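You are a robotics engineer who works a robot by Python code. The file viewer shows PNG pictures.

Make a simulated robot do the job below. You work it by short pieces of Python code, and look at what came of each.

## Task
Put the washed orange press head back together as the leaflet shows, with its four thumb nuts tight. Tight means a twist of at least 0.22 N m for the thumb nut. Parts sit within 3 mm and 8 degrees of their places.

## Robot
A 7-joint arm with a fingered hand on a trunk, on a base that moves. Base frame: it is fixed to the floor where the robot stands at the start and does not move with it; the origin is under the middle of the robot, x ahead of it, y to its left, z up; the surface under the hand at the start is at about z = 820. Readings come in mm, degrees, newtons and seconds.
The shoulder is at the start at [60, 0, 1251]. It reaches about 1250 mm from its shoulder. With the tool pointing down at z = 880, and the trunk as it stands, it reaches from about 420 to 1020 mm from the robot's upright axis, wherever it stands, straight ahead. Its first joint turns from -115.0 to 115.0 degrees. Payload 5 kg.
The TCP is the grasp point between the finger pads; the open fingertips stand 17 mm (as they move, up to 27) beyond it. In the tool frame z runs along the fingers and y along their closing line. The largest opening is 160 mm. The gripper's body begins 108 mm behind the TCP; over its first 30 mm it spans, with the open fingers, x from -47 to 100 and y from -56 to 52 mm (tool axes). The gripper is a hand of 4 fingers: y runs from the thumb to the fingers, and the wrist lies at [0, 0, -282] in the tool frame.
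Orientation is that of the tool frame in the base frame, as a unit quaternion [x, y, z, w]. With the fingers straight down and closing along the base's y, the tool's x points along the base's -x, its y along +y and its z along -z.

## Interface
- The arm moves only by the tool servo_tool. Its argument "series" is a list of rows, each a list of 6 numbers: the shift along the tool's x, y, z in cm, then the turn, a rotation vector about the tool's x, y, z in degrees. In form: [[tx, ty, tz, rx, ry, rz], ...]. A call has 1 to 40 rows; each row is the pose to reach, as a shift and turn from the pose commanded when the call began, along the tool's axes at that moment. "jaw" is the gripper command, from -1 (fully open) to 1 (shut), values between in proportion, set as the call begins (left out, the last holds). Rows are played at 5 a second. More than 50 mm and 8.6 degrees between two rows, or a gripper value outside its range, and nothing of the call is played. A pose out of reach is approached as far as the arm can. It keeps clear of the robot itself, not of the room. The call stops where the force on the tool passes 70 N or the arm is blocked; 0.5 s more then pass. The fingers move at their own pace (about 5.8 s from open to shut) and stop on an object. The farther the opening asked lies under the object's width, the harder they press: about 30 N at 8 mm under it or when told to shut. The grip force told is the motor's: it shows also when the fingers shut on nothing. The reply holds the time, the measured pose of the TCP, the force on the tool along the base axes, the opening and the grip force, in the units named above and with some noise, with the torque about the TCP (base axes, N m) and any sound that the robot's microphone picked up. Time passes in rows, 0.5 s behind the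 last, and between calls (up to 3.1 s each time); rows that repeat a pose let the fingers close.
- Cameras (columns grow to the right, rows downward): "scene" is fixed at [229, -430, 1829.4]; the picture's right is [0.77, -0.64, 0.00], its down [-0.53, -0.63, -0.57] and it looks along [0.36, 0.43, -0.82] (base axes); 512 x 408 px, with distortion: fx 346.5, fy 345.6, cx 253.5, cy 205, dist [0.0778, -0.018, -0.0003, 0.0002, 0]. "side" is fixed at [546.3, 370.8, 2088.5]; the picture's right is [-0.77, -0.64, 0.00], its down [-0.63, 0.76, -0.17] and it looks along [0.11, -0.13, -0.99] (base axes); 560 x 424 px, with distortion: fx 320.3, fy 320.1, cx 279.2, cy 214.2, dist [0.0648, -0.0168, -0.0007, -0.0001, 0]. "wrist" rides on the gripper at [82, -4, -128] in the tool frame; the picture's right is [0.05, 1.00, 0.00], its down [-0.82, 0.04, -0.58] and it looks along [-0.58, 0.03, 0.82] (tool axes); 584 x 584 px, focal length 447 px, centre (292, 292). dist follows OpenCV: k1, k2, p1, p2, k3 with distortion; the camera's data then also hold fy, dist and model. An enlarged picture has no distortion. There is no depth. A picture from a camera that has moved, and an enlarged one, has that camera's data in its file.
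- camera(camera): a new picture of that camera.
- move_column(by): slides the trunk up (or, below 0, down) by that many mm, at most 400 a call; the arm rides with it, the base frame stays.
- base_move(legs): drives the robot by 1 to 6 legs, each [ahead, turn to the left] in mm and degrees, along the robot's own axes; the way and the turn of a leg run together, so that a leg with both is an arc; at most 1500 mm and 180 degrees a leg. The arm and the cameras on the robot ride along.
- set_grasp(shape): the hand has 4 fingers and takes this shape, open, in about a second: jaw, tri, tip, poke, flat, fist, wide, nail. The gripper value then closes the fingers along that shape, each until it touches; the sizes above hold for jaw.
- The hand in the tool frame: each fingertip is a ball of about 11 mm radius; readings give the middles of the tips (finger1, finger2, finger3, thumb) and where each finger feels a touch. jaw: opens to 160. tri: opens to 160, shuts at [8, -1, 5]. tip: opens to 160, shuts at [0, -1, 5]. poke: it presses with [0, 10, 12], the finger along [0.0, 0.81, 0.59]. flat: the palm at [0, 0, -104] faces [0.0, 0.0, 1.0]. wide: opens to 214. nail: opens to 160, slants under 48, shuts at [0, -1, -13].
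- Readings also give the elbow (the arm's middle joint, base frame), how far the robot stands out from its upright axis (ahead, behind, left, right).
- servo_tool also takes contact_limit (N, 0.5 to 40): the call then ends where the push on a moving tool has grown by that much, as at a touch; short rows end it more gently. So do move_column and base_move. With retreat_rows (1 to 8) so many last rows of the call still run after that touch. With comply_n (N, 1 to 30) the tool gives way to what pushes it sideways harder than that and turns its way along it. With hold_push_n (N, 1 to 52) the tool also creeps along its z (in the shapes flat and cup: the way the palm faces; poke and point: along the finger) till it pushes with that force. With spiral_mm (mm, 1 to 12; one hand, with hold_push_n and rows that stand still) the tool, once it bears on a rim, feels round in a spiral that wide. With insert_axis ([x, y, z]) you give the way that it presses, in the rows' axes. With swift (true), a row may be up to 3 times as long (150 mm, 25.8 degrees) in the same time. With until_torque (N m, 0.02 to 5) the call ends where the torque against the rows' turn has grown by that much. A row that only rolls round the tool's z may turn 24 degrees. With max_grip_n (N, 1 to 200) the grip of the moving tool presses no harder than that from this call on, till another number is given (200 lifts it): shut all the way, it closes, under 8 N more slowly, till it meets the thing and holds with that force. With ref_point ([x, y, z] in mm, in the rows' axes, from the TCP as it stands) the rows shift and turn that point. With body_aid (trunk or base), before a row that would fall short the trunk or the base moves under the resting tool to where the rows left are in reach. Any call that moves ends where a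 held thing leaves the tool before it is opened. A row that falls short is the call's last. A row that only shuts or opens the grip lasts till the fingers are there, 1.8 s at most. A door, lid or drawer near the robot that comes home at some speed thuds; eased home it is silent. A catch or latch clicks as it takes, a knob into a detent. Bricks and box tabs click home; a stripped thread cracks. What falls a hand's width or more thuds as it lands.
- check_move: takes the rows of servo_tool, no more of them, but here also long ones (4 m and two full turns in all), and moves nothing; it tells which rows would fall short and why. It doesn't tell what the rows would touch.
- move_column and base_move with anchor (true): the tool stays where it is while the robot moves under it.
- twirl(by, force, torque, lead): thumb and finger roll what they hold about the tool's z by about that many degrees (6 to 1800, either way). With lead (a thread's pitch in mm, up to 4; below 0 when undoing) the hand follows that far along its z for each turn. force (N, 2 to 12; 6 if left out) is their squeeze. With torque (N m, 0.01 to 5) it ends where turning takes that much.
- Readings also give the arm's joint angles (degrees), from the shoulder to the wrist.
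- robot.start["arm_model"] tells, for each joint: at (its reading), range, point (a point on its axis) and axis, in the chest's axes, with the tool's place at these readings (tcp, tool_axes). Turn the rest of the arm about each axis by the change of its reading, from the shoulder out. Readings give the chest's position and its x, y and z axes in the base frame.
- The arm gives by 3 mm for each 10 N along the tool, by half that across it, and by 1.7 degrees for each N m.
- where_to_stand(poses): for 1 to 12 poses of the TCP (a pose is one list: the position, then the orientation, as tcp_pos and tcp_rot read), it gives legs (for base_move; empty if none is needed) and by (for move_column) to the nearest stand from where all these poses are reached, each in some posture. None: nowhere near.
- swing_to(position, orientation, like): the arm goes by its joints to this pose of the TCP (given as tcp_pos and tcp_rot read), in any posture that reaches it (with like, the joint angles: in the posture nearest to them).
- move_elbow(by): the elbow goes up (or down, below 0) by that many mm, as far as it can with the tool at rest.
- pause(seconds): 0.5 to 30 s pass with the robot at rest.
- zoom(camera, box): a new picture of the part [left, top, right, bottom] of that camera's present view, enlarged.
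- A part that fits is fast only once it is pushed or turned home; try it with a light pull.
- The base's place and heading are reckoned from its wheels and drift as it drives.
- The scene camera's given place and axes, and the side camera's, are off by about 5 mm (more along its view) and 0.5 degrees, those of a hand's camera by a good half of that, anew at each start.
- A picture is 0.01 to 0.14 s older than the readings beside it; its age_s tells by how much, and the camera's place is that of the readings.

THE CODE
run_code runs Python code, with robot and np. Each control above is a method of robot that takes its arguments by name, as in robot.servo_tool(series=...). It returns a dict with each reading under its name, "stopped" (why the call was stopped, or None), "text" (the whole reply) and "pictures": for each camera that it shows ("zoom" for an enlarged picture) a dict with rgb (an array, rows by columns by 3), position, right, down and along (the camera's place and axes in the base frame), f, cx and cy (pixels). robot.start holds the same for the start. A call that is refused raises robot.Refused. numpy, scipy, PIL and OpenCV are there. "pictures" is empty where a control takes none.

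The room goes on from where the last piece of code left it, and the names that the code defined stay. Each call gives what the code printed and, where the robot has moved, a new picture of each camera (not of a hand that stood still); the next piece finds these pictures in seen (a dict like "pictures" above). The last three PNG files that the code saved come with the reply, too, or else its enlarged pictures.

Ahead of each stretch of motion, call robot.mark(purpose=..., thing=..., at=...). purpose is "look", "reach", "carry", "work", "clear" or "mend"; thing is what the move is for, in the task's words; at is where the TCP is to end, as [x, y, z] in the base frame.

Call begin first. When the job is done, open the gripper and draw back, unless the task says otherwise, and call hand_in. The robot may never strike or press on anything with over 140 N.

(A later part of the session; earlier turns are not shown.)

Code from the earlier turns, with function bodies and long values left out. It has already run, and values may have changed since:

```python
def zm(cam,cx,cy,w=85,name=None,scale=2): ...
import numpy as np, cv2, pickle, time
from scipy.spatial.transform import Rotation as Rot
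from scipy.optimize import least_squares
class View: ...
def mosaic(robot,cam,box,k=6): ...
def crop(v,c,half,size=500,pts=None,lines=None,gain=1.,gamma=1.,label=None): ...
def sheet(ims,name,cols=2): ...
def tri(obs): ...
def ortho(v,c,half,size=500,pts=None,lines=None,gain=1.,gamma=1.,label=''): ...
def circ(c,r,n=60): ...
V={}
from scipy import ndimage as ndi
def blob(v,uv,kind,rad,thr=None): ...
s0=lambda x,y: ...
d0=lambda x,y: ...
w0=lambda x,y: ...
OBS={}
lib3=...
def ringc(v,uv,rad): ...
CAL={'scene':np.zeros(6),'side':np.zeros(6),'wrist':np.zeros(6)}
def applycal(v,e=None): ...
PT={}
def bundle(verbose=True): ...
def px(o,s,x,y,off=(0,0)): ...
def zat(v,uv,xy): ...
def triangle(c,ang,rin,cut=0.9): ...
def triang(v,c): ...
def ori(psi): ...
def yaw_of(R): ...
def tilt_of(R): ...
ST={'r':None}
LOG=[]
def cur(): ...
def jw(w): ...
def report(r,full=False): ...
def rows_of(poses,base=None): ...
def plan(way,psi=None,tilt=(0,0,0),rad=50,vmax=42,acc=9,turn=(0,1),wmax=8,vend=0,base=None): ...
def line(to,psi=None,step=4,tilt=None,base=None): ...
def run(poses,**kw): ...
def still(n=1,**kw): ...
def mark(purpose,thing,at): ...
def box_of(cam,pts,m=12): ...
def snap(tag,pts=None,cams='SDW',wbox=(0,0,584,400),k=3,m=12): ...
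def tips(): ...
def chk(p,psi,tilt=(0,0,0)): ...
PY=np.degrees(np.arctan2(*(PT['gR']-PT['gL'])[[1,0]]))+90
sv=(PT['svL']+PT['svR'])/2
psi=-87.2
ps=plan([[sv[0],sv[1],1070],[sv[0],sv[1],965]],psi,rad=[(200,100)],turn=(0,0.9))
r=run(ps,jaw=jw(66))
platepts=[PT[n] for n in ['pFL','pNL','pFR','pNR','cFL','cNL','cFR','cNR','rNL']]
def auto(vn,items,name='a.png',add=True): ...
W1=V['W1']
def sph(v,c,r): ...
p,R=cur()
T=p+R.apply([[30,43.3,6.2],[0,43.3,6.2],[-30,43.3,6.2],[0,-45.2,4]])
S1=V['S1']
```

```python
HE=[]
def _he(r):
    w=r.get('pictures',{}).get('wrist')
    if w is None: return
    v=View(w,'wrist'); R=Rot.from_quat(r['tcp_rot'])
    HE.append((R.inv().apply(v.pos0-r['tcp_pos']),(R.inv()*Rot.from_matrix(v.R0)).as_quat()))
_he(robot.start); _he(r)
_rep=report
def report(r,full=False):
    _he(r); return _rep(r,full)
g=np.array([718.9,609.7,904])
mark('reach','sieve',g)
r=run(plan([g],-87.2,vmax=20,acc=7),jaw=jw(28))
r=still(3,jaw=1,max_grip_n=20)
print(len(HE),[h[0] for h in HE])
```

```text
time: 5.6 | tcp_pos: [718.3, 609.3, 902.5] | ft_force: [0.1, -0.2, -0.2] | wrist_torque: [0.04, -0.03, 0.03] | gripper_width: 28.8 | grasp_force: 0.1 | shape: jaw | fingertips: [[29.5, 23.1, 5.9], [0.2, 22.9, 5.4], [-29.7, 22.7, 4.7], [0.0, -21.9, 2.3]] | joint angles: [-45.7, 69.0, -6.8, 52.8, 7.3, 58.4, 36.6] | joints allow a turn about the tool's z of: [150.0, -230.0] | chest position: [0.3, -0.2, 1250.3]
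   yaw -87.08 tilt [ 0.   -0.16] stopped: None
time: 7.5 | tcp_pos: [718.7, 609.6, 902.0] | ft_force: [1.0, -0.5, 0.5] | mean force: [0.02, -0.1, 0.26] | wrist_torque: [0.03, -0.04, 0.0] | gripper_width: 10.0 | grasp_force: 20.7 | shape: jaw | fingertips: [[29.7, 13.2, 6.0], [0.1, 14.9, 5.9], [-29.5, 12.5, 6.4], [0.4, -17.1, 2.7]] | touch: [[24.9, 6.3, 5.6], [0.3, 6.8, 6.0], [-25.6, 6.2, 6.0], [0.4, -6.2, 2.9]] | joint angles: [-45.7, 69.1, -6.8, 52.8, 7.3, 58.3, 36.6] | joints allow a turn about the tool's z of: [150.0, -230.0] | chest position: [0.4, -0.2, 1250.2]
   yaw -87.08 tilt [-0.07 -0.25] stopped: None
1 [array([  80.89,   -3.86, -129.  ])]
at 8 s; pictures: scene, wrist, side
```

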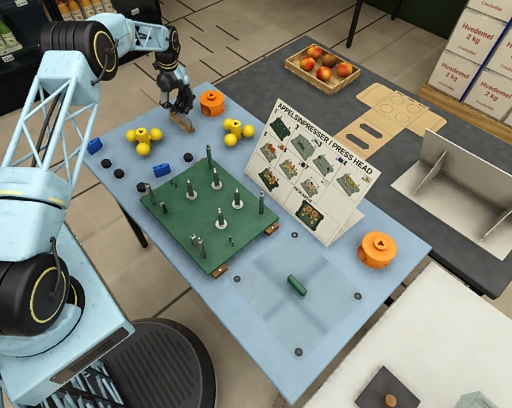

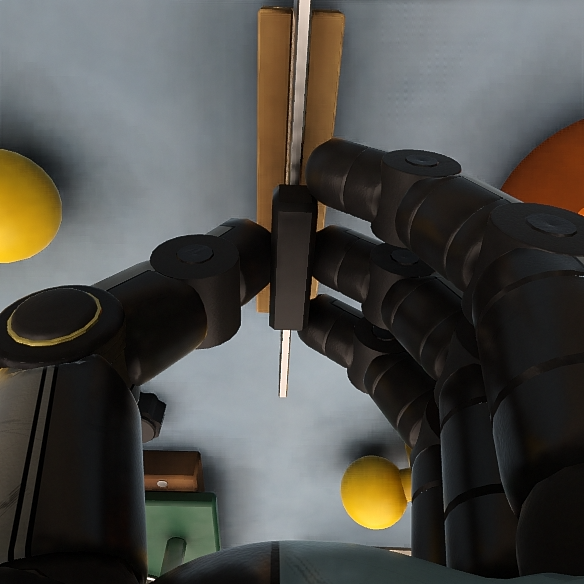

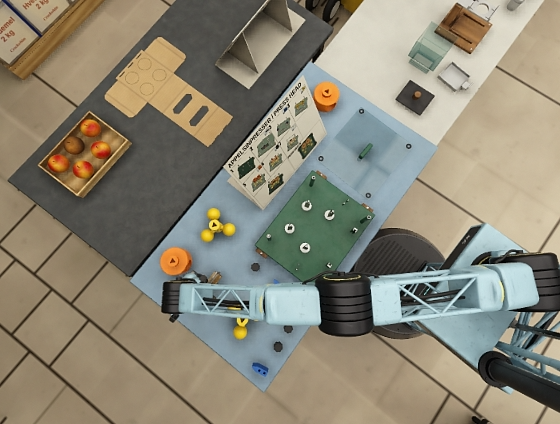

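```python
def comp(A,B): return (A[0]+A[1].apply(B[0]),A[1]*B[1])
def inv(A): return (-A[1].inv().apply(A[0]),A[1].inv())
def meas(r): return (np.array(r['tcp_pos'],float),Rot.from_quat(r['tcp_rot']))
snap(2,None,'W',wbox=(0,0,584,584),k=3); W2=V['W2']
C0=(np.array([678.7,285.9,1175.]),ori(0))
C1=comp(C0,comp(inv(meas(robot.start)),(np.array([sv[0],sv[1],965]),ori(-87.2))))
C2=comp(C1,comp(inv(meas(LOG[0])),(g,ori(-87.2))))
for C,n in ((C0,'W0'),(C1,'W1'),(C2,'W2')):
    h=comp(inv(C),(V[n].pos0,Rot.from_matrix(V[n].R0))); print(C[0],yaw_of(C[1]),tilt_of(C[1]),'cam in cmd',h[0],h[1].as_rotvec(degrees=True))
for l in LOG[1:]:
    h=comp(inv(meas(l)),(W2.pos0,Rot.from_matrix(W2.R0))); print('cam in meas',h[0],h[1].as_rotvec(degrees=True))
for i in range(2):
    c=robot.camera(camera='wrist'); print(c['text'],c['pictures']['wrist']['position'],c['pictures']['wrist']['along'])
print(robot.check_move(series=[[0]*6]))
auto('W2',[('cFL','w',50)])
sheet([ortho(W2,PT['svH'],30,600,pts=[PT['svH']],gamma=.6),crop(W2,PT['svR'],60,600,pts=[PT['svR']])],'b.png',2)
```

```text
[ 678.7  285.9 1175. ] 0.0 [0. 0. 0.] cam in cmd [  81.1   -3.2 -128.6] [-28.14 -26.72  84.08]
[717.29 607.85 965.4 ] -87.08540847917101 [0. 0. 0.] cam in cmd [  81.15   -3.77 -127.9 ] [-28.23 -26.99  84.06]
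[718.35 610.   903.71] -87.04026165413146 [ 0.33 -0.15 -0.  ] cam in cmd [  82.49   -4.85 -127.54] [-28.48 -26.96  84.1 ]
cam in meas [  82.46   -4.84 -129.22] [-28.25 -26.68  84.12]
cam in meas [  82.     -5.08 -129.85] [-28.12 -26.67  84.11]
taken [ 708.9  691.4 1031.7] [ 0.06 -0.57 -0.82]
taken [ 708.9  691.4 1031.7] [ 0.06 -0.57 -0.82]
{'stopped': None, 'text': 'every row is in reach\nfingertips at the last pose, as now bent (base frame): [[730.0, 641.0, 898.0], [734.0, 611.0, 898.0], [733.0, 581.0, 898.0], [702.0, 609.0, 901.0]]', 'every row is in reach': '', 'fingertips at the last pose, as now bent (base frame)': [[730.0, 641.0, 898.0], [734.0, 611.0, 898.0], [733.0, 581.0, 898.0], [702.0, 609.0, 901.0]], 'pictures': {}}
cFL [-5.23  0.65];
at 8 s; pictures: scene, wrist, side, a.png, b.png
```

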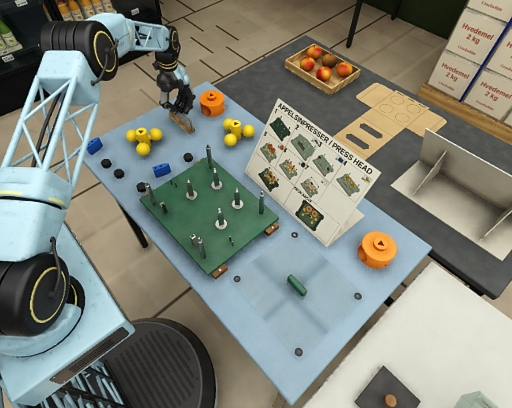

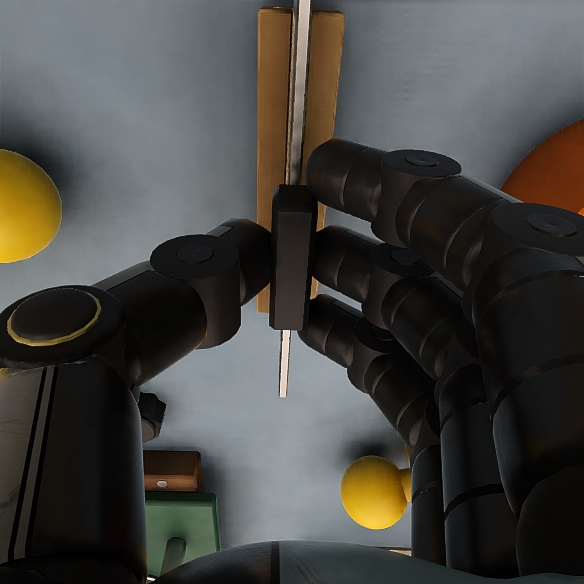

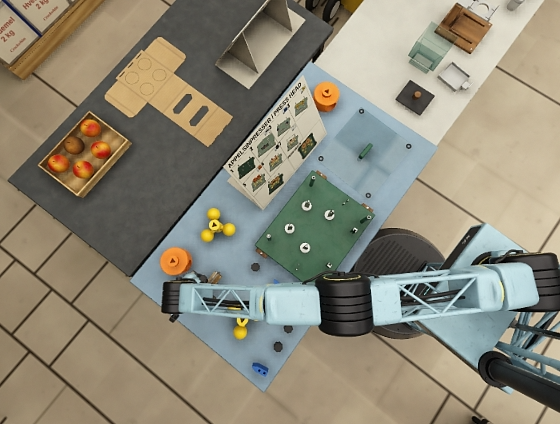

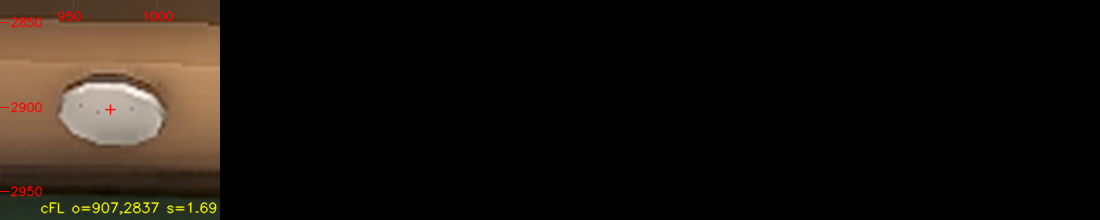

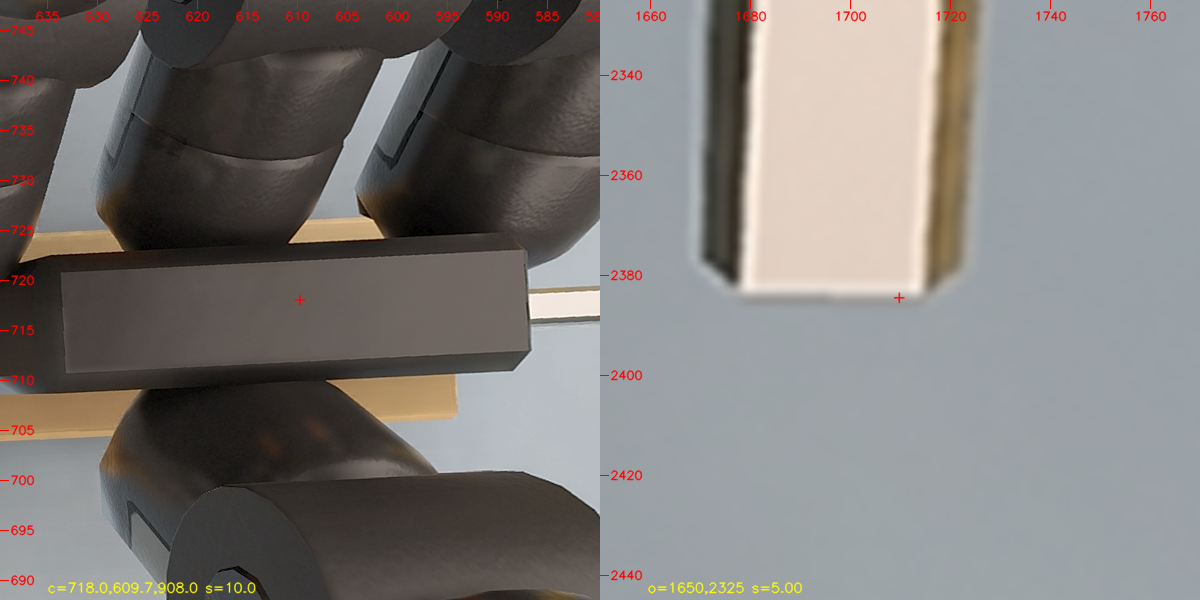

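```python
lib3=lib3.replace('[.3,.3,.3,.06,.06,.06]','[.5,.5,.5,.08,.08,.08]')
_b=lib3[lib3.index('def bundle'):]; exec(_b)
CAMT=(np.array([81.6,-4.4,-128.5]),Rot.from_rotvec([-28.17,-26.67,84.05],degrees=True))
ST['est']=None
def cur():
    if ST['est'] is not None: return ST['est'][0].copy(),ST['est'][1]
    return meas(ST['r'])
def fuse(r):
    w=View(robot.zoom(camera='wrist',box=[0,0,584,584])['pictures']['zoom'],'wrist'); c=(w.pos0,Rot.from_matrix(w.R0)); m=meas(r)
    h=comp(inv(m),c); HE.append((h[0],h[1].as_quat()))
    t=comp(c,inv(CAMT)); ST['est']=((t[0]+m[0])/2,Rot.concatenate([t[1],m[1]]).mean())
def report(r,full=False):
    fuse(r); _rep(r,full); print('   est',cur()[0]); return r
fuse(ST['r']); print(cur()[0]); ST['est']=(np.array([718.5,609.7,902.8]),ST['est'][1])
G_sv=cur()
gc=(PT['gL']+PT['gR'])/2
t=np.array([gc[0]+1.3,gc[1]-0.3,989.])
mark('carry','sieve',[t[0],t[1],931])
p=cur()[0]
ps=plan([[p[0],p[1],1085],[t[0],t[1],1085],t],-87.15,rad=[(140,200),(90,70)],acc=7)
print(len(ps)); print(np.array([q for q,_ in ps]))
print(robot.check_move(series=rows_of(ps))['text'])
r=run(ps)
```

```text
[718.29 609.81 902.65]
23
[[ 718.5   609.7   907.66]
 [ 718.5   609.7   919.28]
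 [ 718.5   609.7   937.73]
 [ 717.97  608.89  962.99]
 [ 714.26  603.26  994.31]
 [ 703.96  587.62 1028.16]
 [ 686.71  561.43 1055.02]
 [ 665.86  529.75 1071.62]
 [ 643.61  495.97 1080.67]
 [ 620.89  461.47 1084.47]
 [ 598.07  426.81 1085.  ]
 [ 575.25  392.15 1085.  ]
 [ 552.43  357.49 1085.  ]
 [ 529.6   322.83 1085.  ]
 [ 506.78  288.17 1085.  ]
 [ 483.95  253.51 1085.  ]
 [ 461.17  218.9  1083.4 ]
 [ 440.96  188.22 1071.48]
 [ 429.14  170.27 1048.22]
 [ 425.61  164.9  1023.92]
 [ 425.37  164.54 1005.48]
 [ 425.37  164.54  993.86]
 [ 425.37  164.54  989.  ]]
every row is in reach
fingertips at the last pose, as now bent (base frame): [[438.0, 195.0, 982.0], [441.0, 165.0, 981.0], [441.0, 135.0, 981.0], [409.0, 163.0, 984.0]]
time: 12.5 | tcp_pos: [426.1, 163.4, 987.1] | ft_force: [0.1, -0.1, -1.7] | wrist_torque: [0.03, -0.01, 0.03] | gripper_width: 8.8 | grasp_force: 19.9 | shape: jaw | fingertips: [[30.7, 9.8, 4.9], [0.1, 14.9, 5.9], [-29.7, 10.8, 6.9], [0.4, -17.1, 2.7]] | touch: [[22.0, 9.1, 5.7], [1.0, 7.5, 6.0], [-27.5, 4.0, 5.1], [-0.8, -6.4, 3.6]] | joint angles: [-30.2, 22.1, -7.1, 141.3, 10.4, 17.0, 10.8] | joints allow a turn about the tool's z of: [220.0, -260.0] | chest position: [0.2, -0.6, 1250.4]
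   yaw -87.23 tilt [0.34 0.06] stopped: None
   est [425.6  162.9  986.34]
at 13 s; pictures: scene, wrist, side, 163_zoom.png, 166_zoom.png
```

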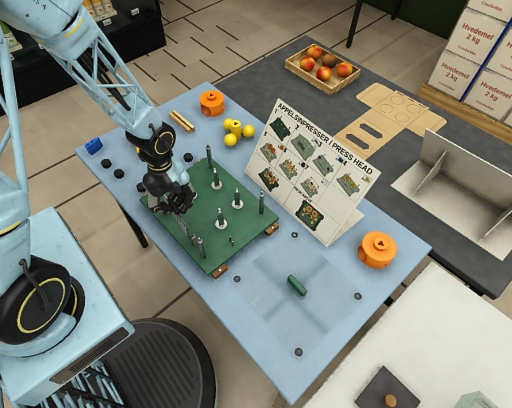

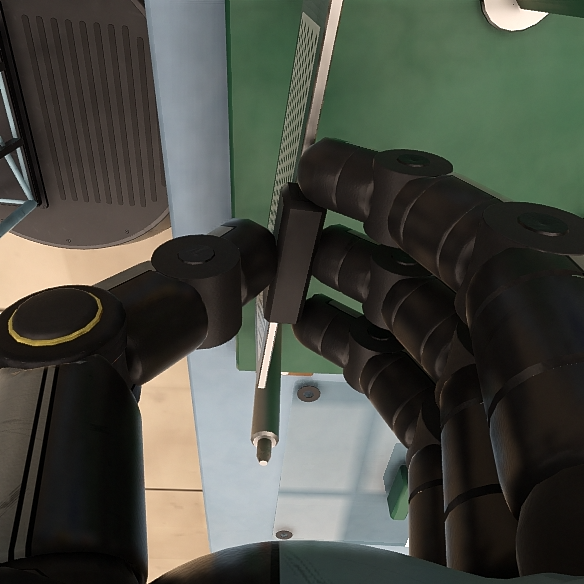

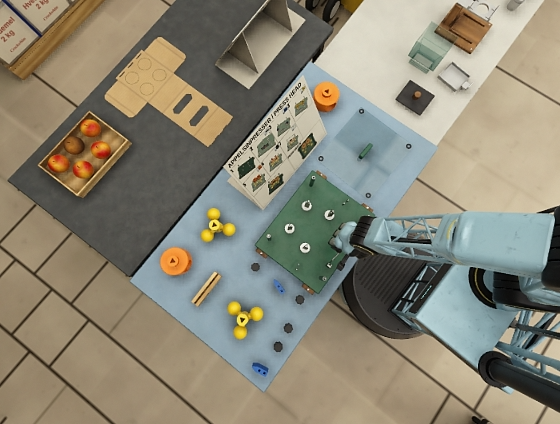

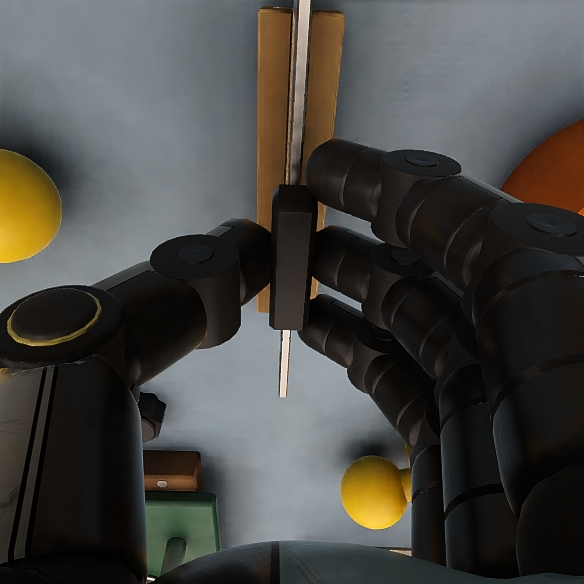

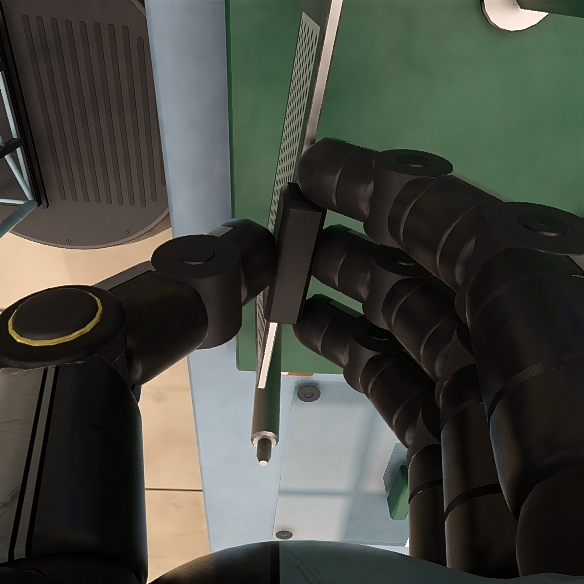

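```python
p=cur()[0]
S3,D3,W3=snap(3,[p+[0,90,0],p+[0,-90,0],PT['gL'],PT['gR']],'SDW',wbox=(100,0,584,584),k=3)
sheet([crop(S3,p+[0,0,-50],190,700),crop(D3,p+[0,0,-50],160,700)],'a.png',2)
sheet([crop(W3,(1752,1400),1400,1100,gamma=.7,pts=[PT['gR'],PT['pNR'],PT['rNL']])],'b.png',1)
```

```text
at 13 s; pictures: a.png, b.png
```

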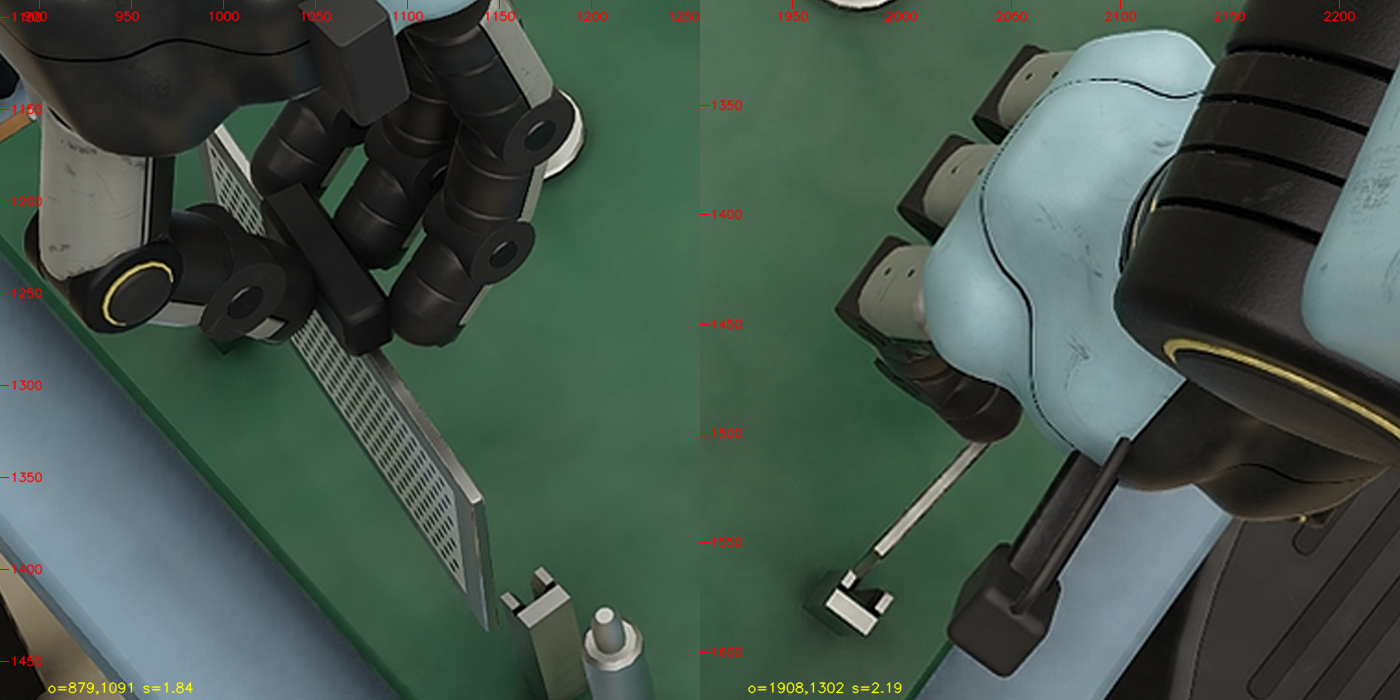

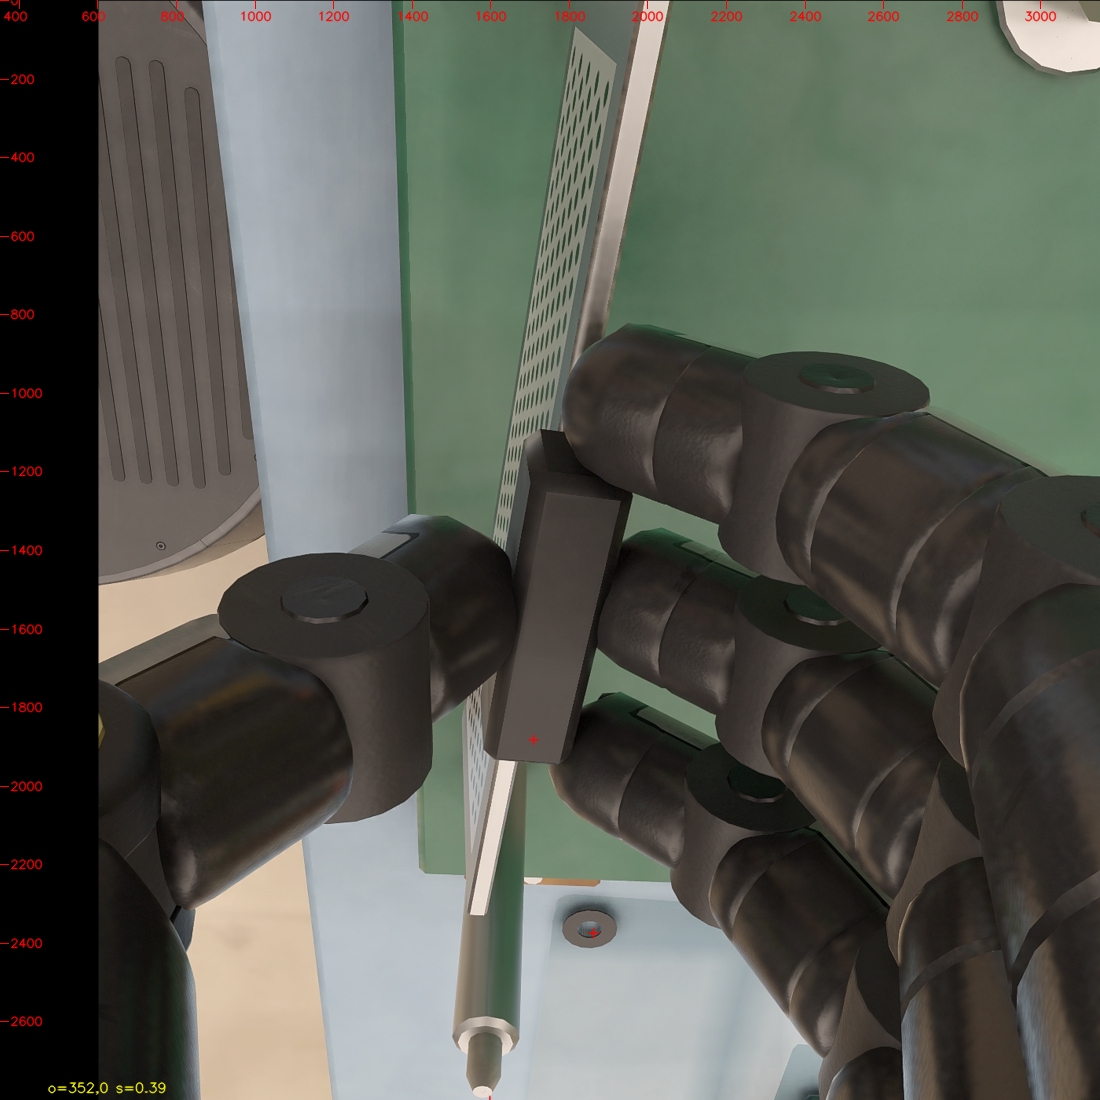

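```python
OBS[('pNR','W3')]=blob(W3,px((352,0),1100/2800,483,1091),'w',40)
OBS[('rNL','W3')]=ringc(W3,px((352,0),1100/2800,589,929),85)
OBS[('rNR','W3')]=ringc(W3,(284*6,535*6),60)
bundle(False); print(W3.e,CAL['wrist'])
pts=[(S3,px((879,1091),700/380,476,498),20),(S3,px((879,1091),700/380,492,628),20),(D3,px((1908,1302),700/320,879,553,(700,0)),20),(W3,px((352,0),1100/2800,478,914),50)]+[(W3,px((352,0),1100/2800,*q),50) for q in [(547,491),(620,500),(560,763),(496,757)]]+[(W3,OBS[(n,'W3')],80) for n in ['pNR','rNL','rNR']]
sheet([crop(v,q,h,300,pts=[q],gamma=.6) for v,q,h in pts],'a.png',4)
```

```text
[ 0.24  0.01  0.67 -0.02  0.04  0.05] [ 1.27 -0.31  0.41 -0.37 -0.17  0.38]
at 13 s; pictures: a.png
```

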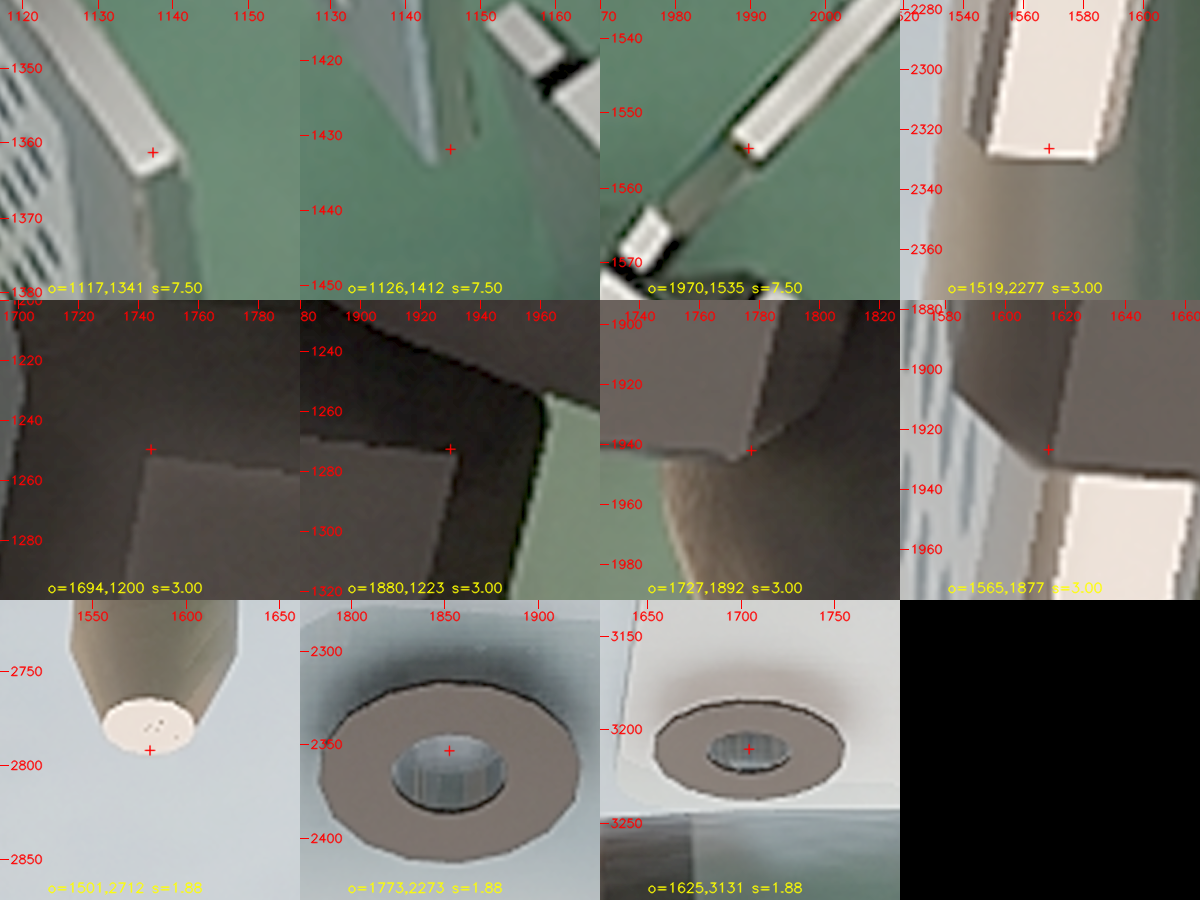

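```python
OBS[('pNR','W3')]=px((1501,2712),1.875,149,726,(0,600)); OBS[('rNL','W3')]=px((1773,2273),1.875,450,773,(300,600)); OBS[('rNR','W3')]=px((1625,3131),1.875,749,751,(600,600))
bundle(False); print(W3.e,CAL, [W3.proj(PT[n])-OBS[(n,'W3')] for n in ['pNR','rNL','rNR']])
def fitpose(obs,p0,rv0=(0,0,0),pri=None):
    def f(x):
        R=Rot.from_rotvec(x[3:],degrees=True)
        r=[(v.proj(x[:3]+R.apply(m))-uv)/(1.5 if v.cam=='wrist' else 0.4) for v,m,uv in obs]
        if pri is not None: r.append(pri(x))
        return np.concatenate(r)
    s=least_squares(f,np.r_[p0,rv0]); print('res',s.fun,'sd',np.sqrt(np.diag(np.linalg.pinv(s.jac.T@s.jac))))
    return s.x[:3],Rot.from_rotvec(s.x[3:],degrees=True)
obs=[(S3,[0,-79.4,-18],px((1117,1341),7.5,160,167)),(S3,[0,-79.8,-82],px((1126,1412),7.5,455,150,(300,0))),(D3,[0,79.4,-18],px((1970,1535),7.5,745,150,(600,0))),(W3,[0,-79.4,-18],px((1519,2277),3,1043,159,(900,0))),
(W3,[-5,23,0],px((1694,1200),3,147,456,(0,300))),(W3,[5,23,0],px((1880,1223),3,458,455,(300,300))),(W3,[5,-23,0],px((1727,1892),3,743,460,(600,300))),(W3,[-5,-23,0],px((1565,1877),3,1048,470,(900,300)))]
Psv=fitpose(obs,cur()[0]+[0,0,5]); print(Psv[0],Psv[1].as_euler('xyz',degrees=True))
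tf=lambda P,m:P[0]+P[1].apply(np.array(m,float))
rect=[[0,80,-18],[0,-80,-18],[0,-80,-82],[0,80,-82],[0,80,-18]]
print(tf(Psv,rect)); print(PT['gL'],PT['gR'])
sheet([crop(S3,p+[0,0,-50],190,600,lines=[tf(Psv,rect)]),crop(W3,(1752,1200),1200,600,lines=[tf(Psv,rect)])],'a.png',2)
```

```text
[ 0.16  0.52 -0.34 -0.05 -0.01 -0.01] {'scene': array([-1.96,  0.11, -0.79,  0.22,  0.51, -0.13]), 'side': array([-2.14,  3.9 , -5.6 ,  0.22, -0.32, -0.26]), 'wrist': array([ 0.69, -0.55,  0.13, -0.29, -0.2 ,  0.21])} [array([0.11, 0.37]), array([-0.05, -0.52]), array([-0.06,  0.23])]
res [-0.61 -3.16  0.25  0.93  1.77 -2.15 -0.33 -0.59 -0.04  0.19 -0.3   0.79  0.06 -0.29  0.19 -1.1 ] sd [0.04 0.08 0.13 0.09 0.16 0.06]
[425.93 161.66 987.03] [ 0.77  4.92 -4.4 ]
[[430.64 241.77 970.16]
 [418.17  82.27 968.03]
 [412.77  83.54 904.27]
 [425.24 243.04 906.4 ]
 [430.64 241.77 970.16]]
[419.42 251.35 904.25] [427.35  80.95 904.26]
at 13 s; pictures: a.png
```

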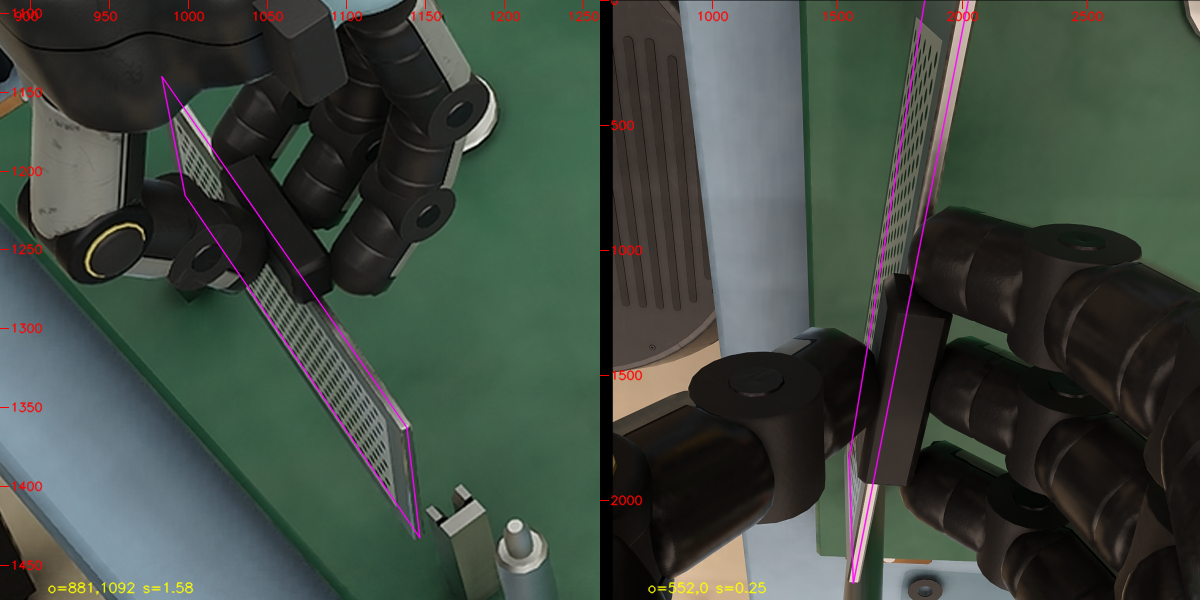

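```python
PY=np.degrees(np.arctan2(*(PT['gR']-PT['gL'])[[1,0]]))+90
gc=(PT['gL']+PT['gR'])/2
Hsv=comp(inv(cur()),Psv)
goal=(np.array([gc[0],gc[1],gc[2]+82+5]),Rot.from_euler('z',PY,degrees=True))
T=comp(goal,inv(Hsv)); print(T[0],yaw_of(T[1]),tilt_of(T[1]))
p=cur()[0]
ps=plan([p+[0,0.5,4],T[0]],yaw_of(T[1]),tilt_of(T[1]),rad=3,vmax=10,wmax=3,acc=6); print(len(ps))
mark('carry','sieve',T[0]-[0,0,54])
r=run(ps)
S4,D4,W4=snap(4,[p+[0,90,0],p+[0,-90,0],PT['gL'],PT['gR']],'SDW',wbox=(100,0,484,584),k=3)
Pp=comp(cur(),Hsv)
mods=[(S4,[0,-79.4,-18],20),(S4,[0,-79.8,-82],30),(D4,[0,79.4,-18],20),(W4,[0,-79.4,-18],50),(W4,[-5,23,0],50),(W4,[5,23,0],50),(W4,[5,-23,0],50),(W4,[-5,-23,0],50)]
sheet([crop(v,tf(Pp,m),h,300,pts=[tf(Pp,m)],gamma=.6) for v,m,h in mods],'a.png',4)
sheet([crop(S4,p+[0,0,-50],190,600,lines=[tf(Pp,rect)]),crop(D4,PT['gL'],50,600,lines=[tf(Pp,rect)])],'b.png',2)
```

```text
[422.97 167.34 990.52] -80.1152436918331 [-0.21 -4.85  0.  ]
5
time: 13.9 | tcp_pos: [424.3, 167.2, 991.3] | ft_force: [0.0, 0.0, -0.3] | wrist_torque: [-0.01, 0.01, 0.04] | gripper_width: 9.2 | grasp_force: 19.8 | shape: jaw | fingertips: [[29.8, 10.7, 5.4], [0.1, 14.9, 5.9], [-29.7, 10.8, 6.9], [0.4, -17.1, 2.7]] | touch: [[21.7, 10.1, 4.7], [0.4, 7.5, 6.0], [-27.1, 3.8, 4.2], [-2.0, -7.2, 5.0]] | joint angles: [-35.0, 20.5, -9.4, 144.0, 5.8, 11.6, 10.8] | joints allow a turn about the tool's z of: [230.0, -260.0] | chest position: [0.3, -0.8, 1250.4]
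   yaw -80.23 tilt [-0.04 -4.64] stopped: None
   est [424.14 167.95 990.94]
at 14 s; pictures: scene, wrist, side, a.png, b.png
```

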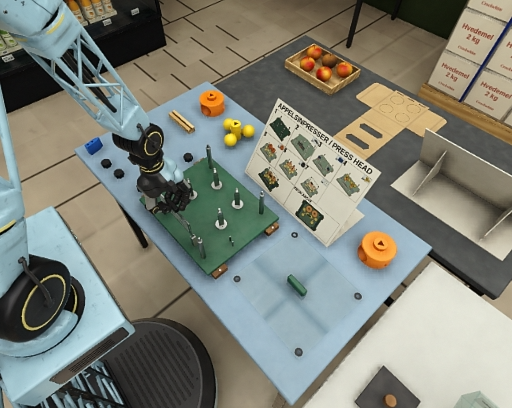

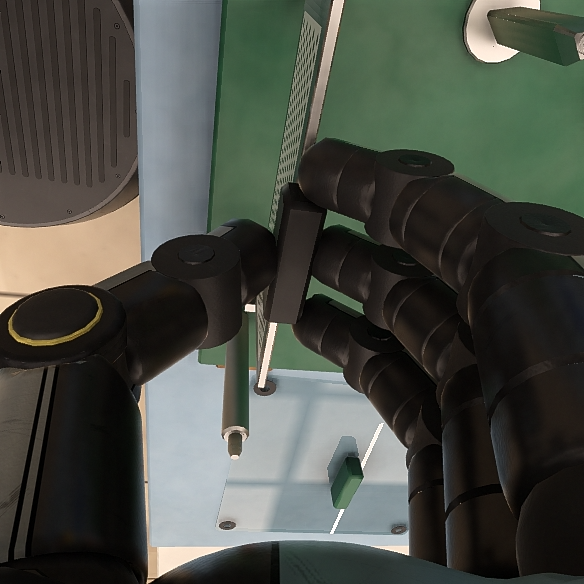

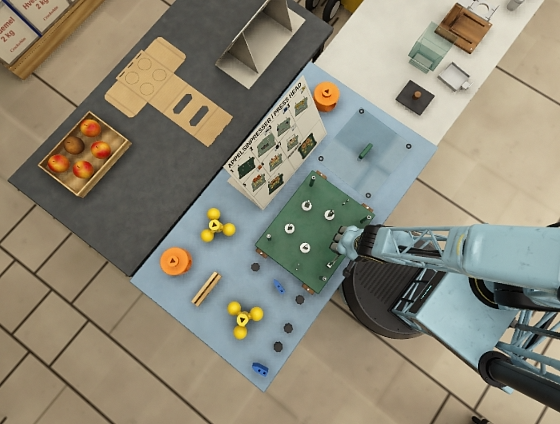

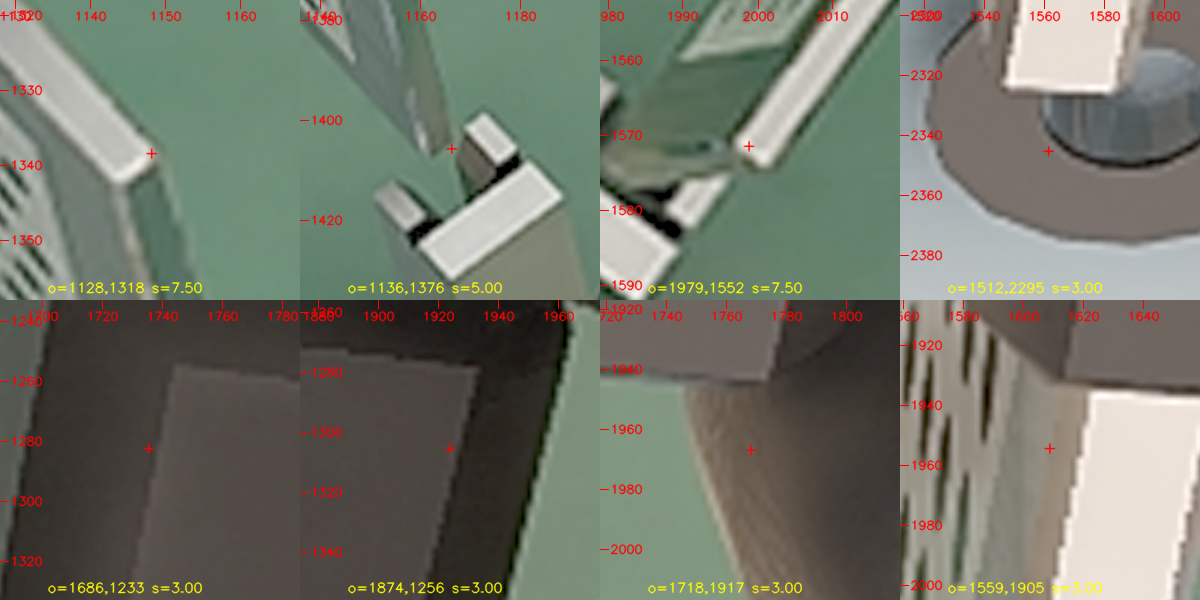

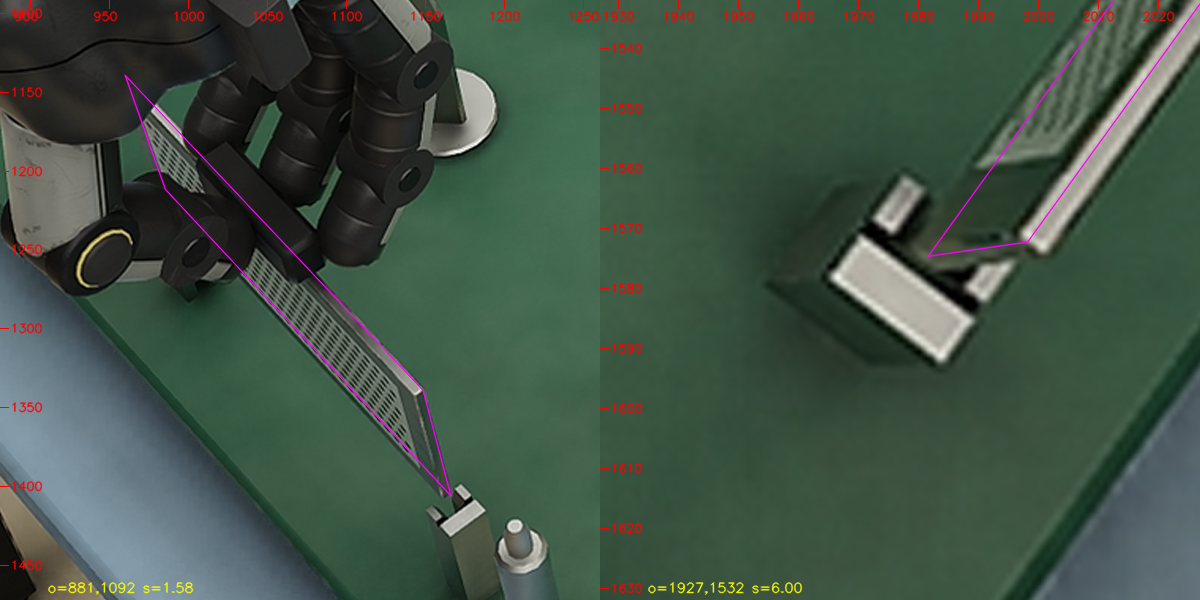

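```python
def ellc(v,uv,rad,ch=None,seedr=None,tol=None):
    """centre of the evenly coloured patch at uv (or at the ring of radius seedr)"""
    x0=max(int(uv[0]-rad),0); y0=max(int(uv[1]-rad),0); n=int(2*rad)+1
    im=cv2.GaussianBlur(v.rgb[y0:y0+n,x0:x0+n].astype(np.float32),(0,0),0.8)
    sx=int(uv[0]-x0+(seedr or 0)); sy=int(uv[1]-y0)
    c=np.median(im[sy-3:sy+4,sx-3:sx+4].reshape(-1,3),0)
    d=im-c; dist=np.sqrt(d.mean(2)**2+9*((d[...,0]-d[...,2])**2))
    m=ndi.binary_opening(dist<(tol or 25),iterations=2); lab,nn=ndi.label(m)
    idx=ndi.distance_transform_edt(lab==0,return_distances=False,return_indices=True); l=lab[idx[0][sy,sx],idx[1][sy,sx]]
    hull=cv2.convexHull(np.argwhere(lab==l)[:,::-1].astype(np.float32)); M=cv2.moments(hull)
    return np.array([x0+M['m10']/M['m00']+.5,y0+M['m01']/M['m00']+.5])
RAD={'p':2.1,'s':3.1,'c':4,'k':1.7,'r':10,'N':13,'g':8}
def autow(vn,names,name='a.png',shift=(0,0)):
    v=V[vn]; ims=[]
    for n in names:
        p=v.proj(PT[n]); sc=v.f/((PT[n]-v.pos)@v.R[:,2]); p0=p.copy(); p=p+shift
        try:
            if n[0] in 'YO': rad=16*sc; q=blob(v,p,'d',rad,0.8)
            elif n[0]=='B': rad=7*sc; q=blob(v,p,'d',rad,0.6)
            else:
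                rad=RAD[n[0]]*sc*1.3+15; q=ellc(v,p,rad,seedr=7.2*sc if n[0]=='r' else None,tol=8 if n[0]=='N' else None)
        except Exception as e: print(n,'fail',e); continue
        OBS[(n,vn)]=q; print(n,q-p0,end='; '); ims.append(crop(v,q,int(rad),220,pts=[q],label=n,gamma=.7))
    print(); sheet(ims,name,5)
autow('W4',['pNR','rNR','rFR'])
bundle(False); print(W4.e,CAL, [W4.proj(PT[n])-OBS[(n,'W4')] for n in ['pNR','rFR','rNR']])
obs=[(S4,[0,-79.4,-18],px((1128,1318),7.5,133,171)),(S4,[0,-79.8,-82],px((1136,1376),5,440,150,(300,0))),(D4,[0,79.4,-18],px((1979,1552),7.5,753,157,(600,0))),(D4,[0,79.8,-82],px((1927,1532),6,920,260,(600,0))),(W4,[0,-79.4,-18],px((1512,2295),3,1060,90,(900,0))),
(W4,[-5,23,0],px((1686,1233),3,173,366,(0,300))),(W4,[5,23,0],px((1874,1256),3,477,368,(300,300))),(W4,[5,-23,0],px((1718,1917),3,766,381,(600,300))),(W4,[-5,-23,0],px((1559,1905),3,1062,380,(900,300)))]
Psv=fitpose(obs,cur()[0]+[0,0,5]); print(Psv[0],Psv[1].as_euler('xyz',degrees=True))
gc=(PT['gL']+PT['gR'])/2
print(tf(Psv,rect),tf(Psv,[0,0,-82]),gc); print(PT['gL'],PT['gR'])
print(np.array([h[0] for h in HE]))
```

```text
pNR [14.84 -9.96]; rNR [ 6.99 -3.25]; rFR [ 6.96 -5.62]; 
[-0.54  0.43 -0.16 -0.01 -0.01  0.04] {'scene': array([-2.14, -0.94,  0.19,  0.23,  0.52, -0.13]), 'side': array([-2.64,  3.87, -5.13,  0.22, -0.32, -0.26]), 'wrist': array([ 0.77,  0.23, -0.4 , -0.31, -0.18,  0.24])} [array([-0.24,  0.24]), array([-0.06,  0.34]), array([ 0.19, -0.55])]
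res [ 0.51 -1.98  1.47  0.38 -1.08 -0.25  1.15  0.93 -1.1  -0.79  0.23 -0.14  0.19  0.56 -0.49  0.55 -0.23 -0.58] sd [0.05 0.07 0.12 0.08 0.11 0.05]
[424.22 167.55 992.66] [ 0.56 -0.3   2.3 ]
[[421.09 247.66 975.44]
 [427.52  87.8  973.89]
 [427.82  88.43 909.89]
 [421.39 248.29 911.45]
 [421.09 247.66 975.44]] [424.61 168.36 910.67] [424.01 166.58 905.49]
[420.05 251.66 905.48] [427.98  81.5  905.49]
[[  80.89   -3.86 -129.  ]
 [  82.     -5.08 -129.85]
 [  80.57   -5.25 -127.05]
 [  83.26   -4.61 -127.74]]
at 14 s; pictures: a.png
```

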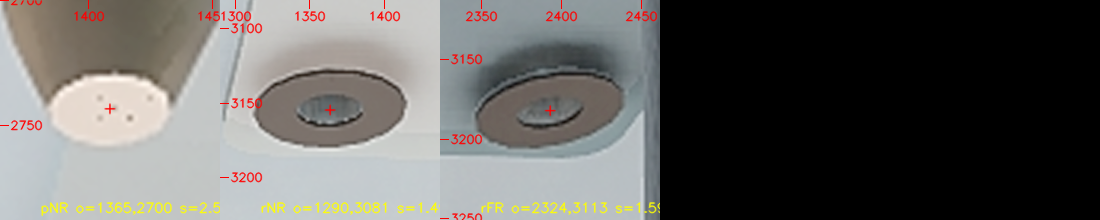

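```python
ST['var']=0.2
def fuse(r,pred=None):
    w=View(robot.zoom(camera='wrist',box=[0,0,584,584])['pictures']['zoom'],'wrist'); c=(w.pos0,Rot.from_matrix(w.R0)); m=meas(r)
    h=comp(inv(m),c); HE.append((h[0],h[1].as_quat()))
    t=comp(c,inv(CAMT)); e=((t[0]+m[0])/2,Rot.concatenate([t[1],m[1]]).mean()); var=0.25
    if pred is not None and np.linalg.norm(pred[0]-e[0])<2.2:
        vp=ST['var']+0.04+(0.003*np.linalg.norm(pred[0]-cur()[0]))**2; k=vp/(vp+var)
        print('   off plan',e[0]-pred[0])
        e=(pred[0]+k*(e[0]-pred[0]),Rot.concatenate([pred[1],e[1]]).mean([1-k,k])); var=k*var
    ST['est']=e; ST['var']=var
def report(r,full=False,pred=None):
    fuse(r,pred); _rep(r,full); print('   est',cur()[0],'%.2f'%yaw_of(cur()[1]),tilt_of(cur()[1])[:2]); return r
def _free(r,kw): return r['stopped'] is None and not any(k in kw for k in ('hold_push_n','comply_n'))
def run(poses,**kw):
    assert len(poses)<=40,len(poses)
    r=robot.servo_tool(series=rows_of(poses),**kw); return report(r,pred=poses[-1] if _free(r,kw) else None)
def still(n=1,**kw):
    r=robot.servo_tool(series=[[0.]*6]*n,**kw); return report(r,pred=cur() if _free(r,kw) else None)
PY=np.degrees(np.arctan2(*(PT['gR']-PT['gL'])[[1,0]]))+90
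Hsv=comp(inv(cur()),Psv)
T=comp((np.array([gc[0],gc[1],gc[2]+82+3]),Rot.from_euler('z',PY,degrees=True)),inv(Hsv))
ps=[T]+[(T[0]-[0,0,d],T[1]) for d in [2,4.5,7,10,14,18.5,23,27.5,32,36.5,41,45,48,50.5,52.5,54,55.5,57]]
mark('carry','sieve',T[0]-[0,0,53])
r=run(ps,contact_limit=5)
S5,D5,W5=snap(5,[p+[0,90,0],p+[0,-90,0],PT['gL'],PT['gR']],'SDW',wbox=(100,0,484,584),k=3)
Pp=comp(cur(),Hsv); print(tf(Pp,rect))
sheet([crop(S5,gc,190,600),crop(D5,PT['gL'],50,600)],'b.png',2)
```

```text
time: 18.1 | tcp_pos: [424.9, 167.9, 936.1] | ft_force: [0.3, -1.5, 0.8] | wrist_torque: [0.02, -0.02, 0.03] | gripper_width: 8.9 | grasp_force: 20.8 | shape: jaw | fingertips: [[29.8, 10.9, 6.2], [0.1, 14.9, 5.9], [-29.7, 10.8, 6.9], [0.1, -15.7, 3.3]] | touch: [[21.7, 9.3, 5.6], [1.0, 7.3, 6.7], [-27.9, 4.0, 4.9], [-1.0, -7.1, 4.3]] | joint angles: [-32.7, 28.8, -6.5, 143.8, 6.3, 3.6, 10.4] | joints allow a turn about the tool's z of: [230.0, -260.0] | chest position: [0.2, -0.5, 1250.4] | stopped in row 19: the force on the tool changed by as much as was asked; the commanded pose now lies on the row's line, as far along as the tool got
   yaw -79.63 tilt [-0.68 -4.78] stopped: stopped in row 19: the force on the tool changed by as much as was asked; the commanded pose now lies on the row's line, as far along as the tool got
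   est [424.74 167.58 936.02] -79.63 [-0.68 -4.78]
[[420.93 247.06 919.55]
 [428.96  87.27 919.94]
 [429.41  87.13 855.94]
 [421.38 246.93 855.56]
 [420.93 247.06 919.55]]
at 18 s; pictures: scene, wrist, side, b.png
```

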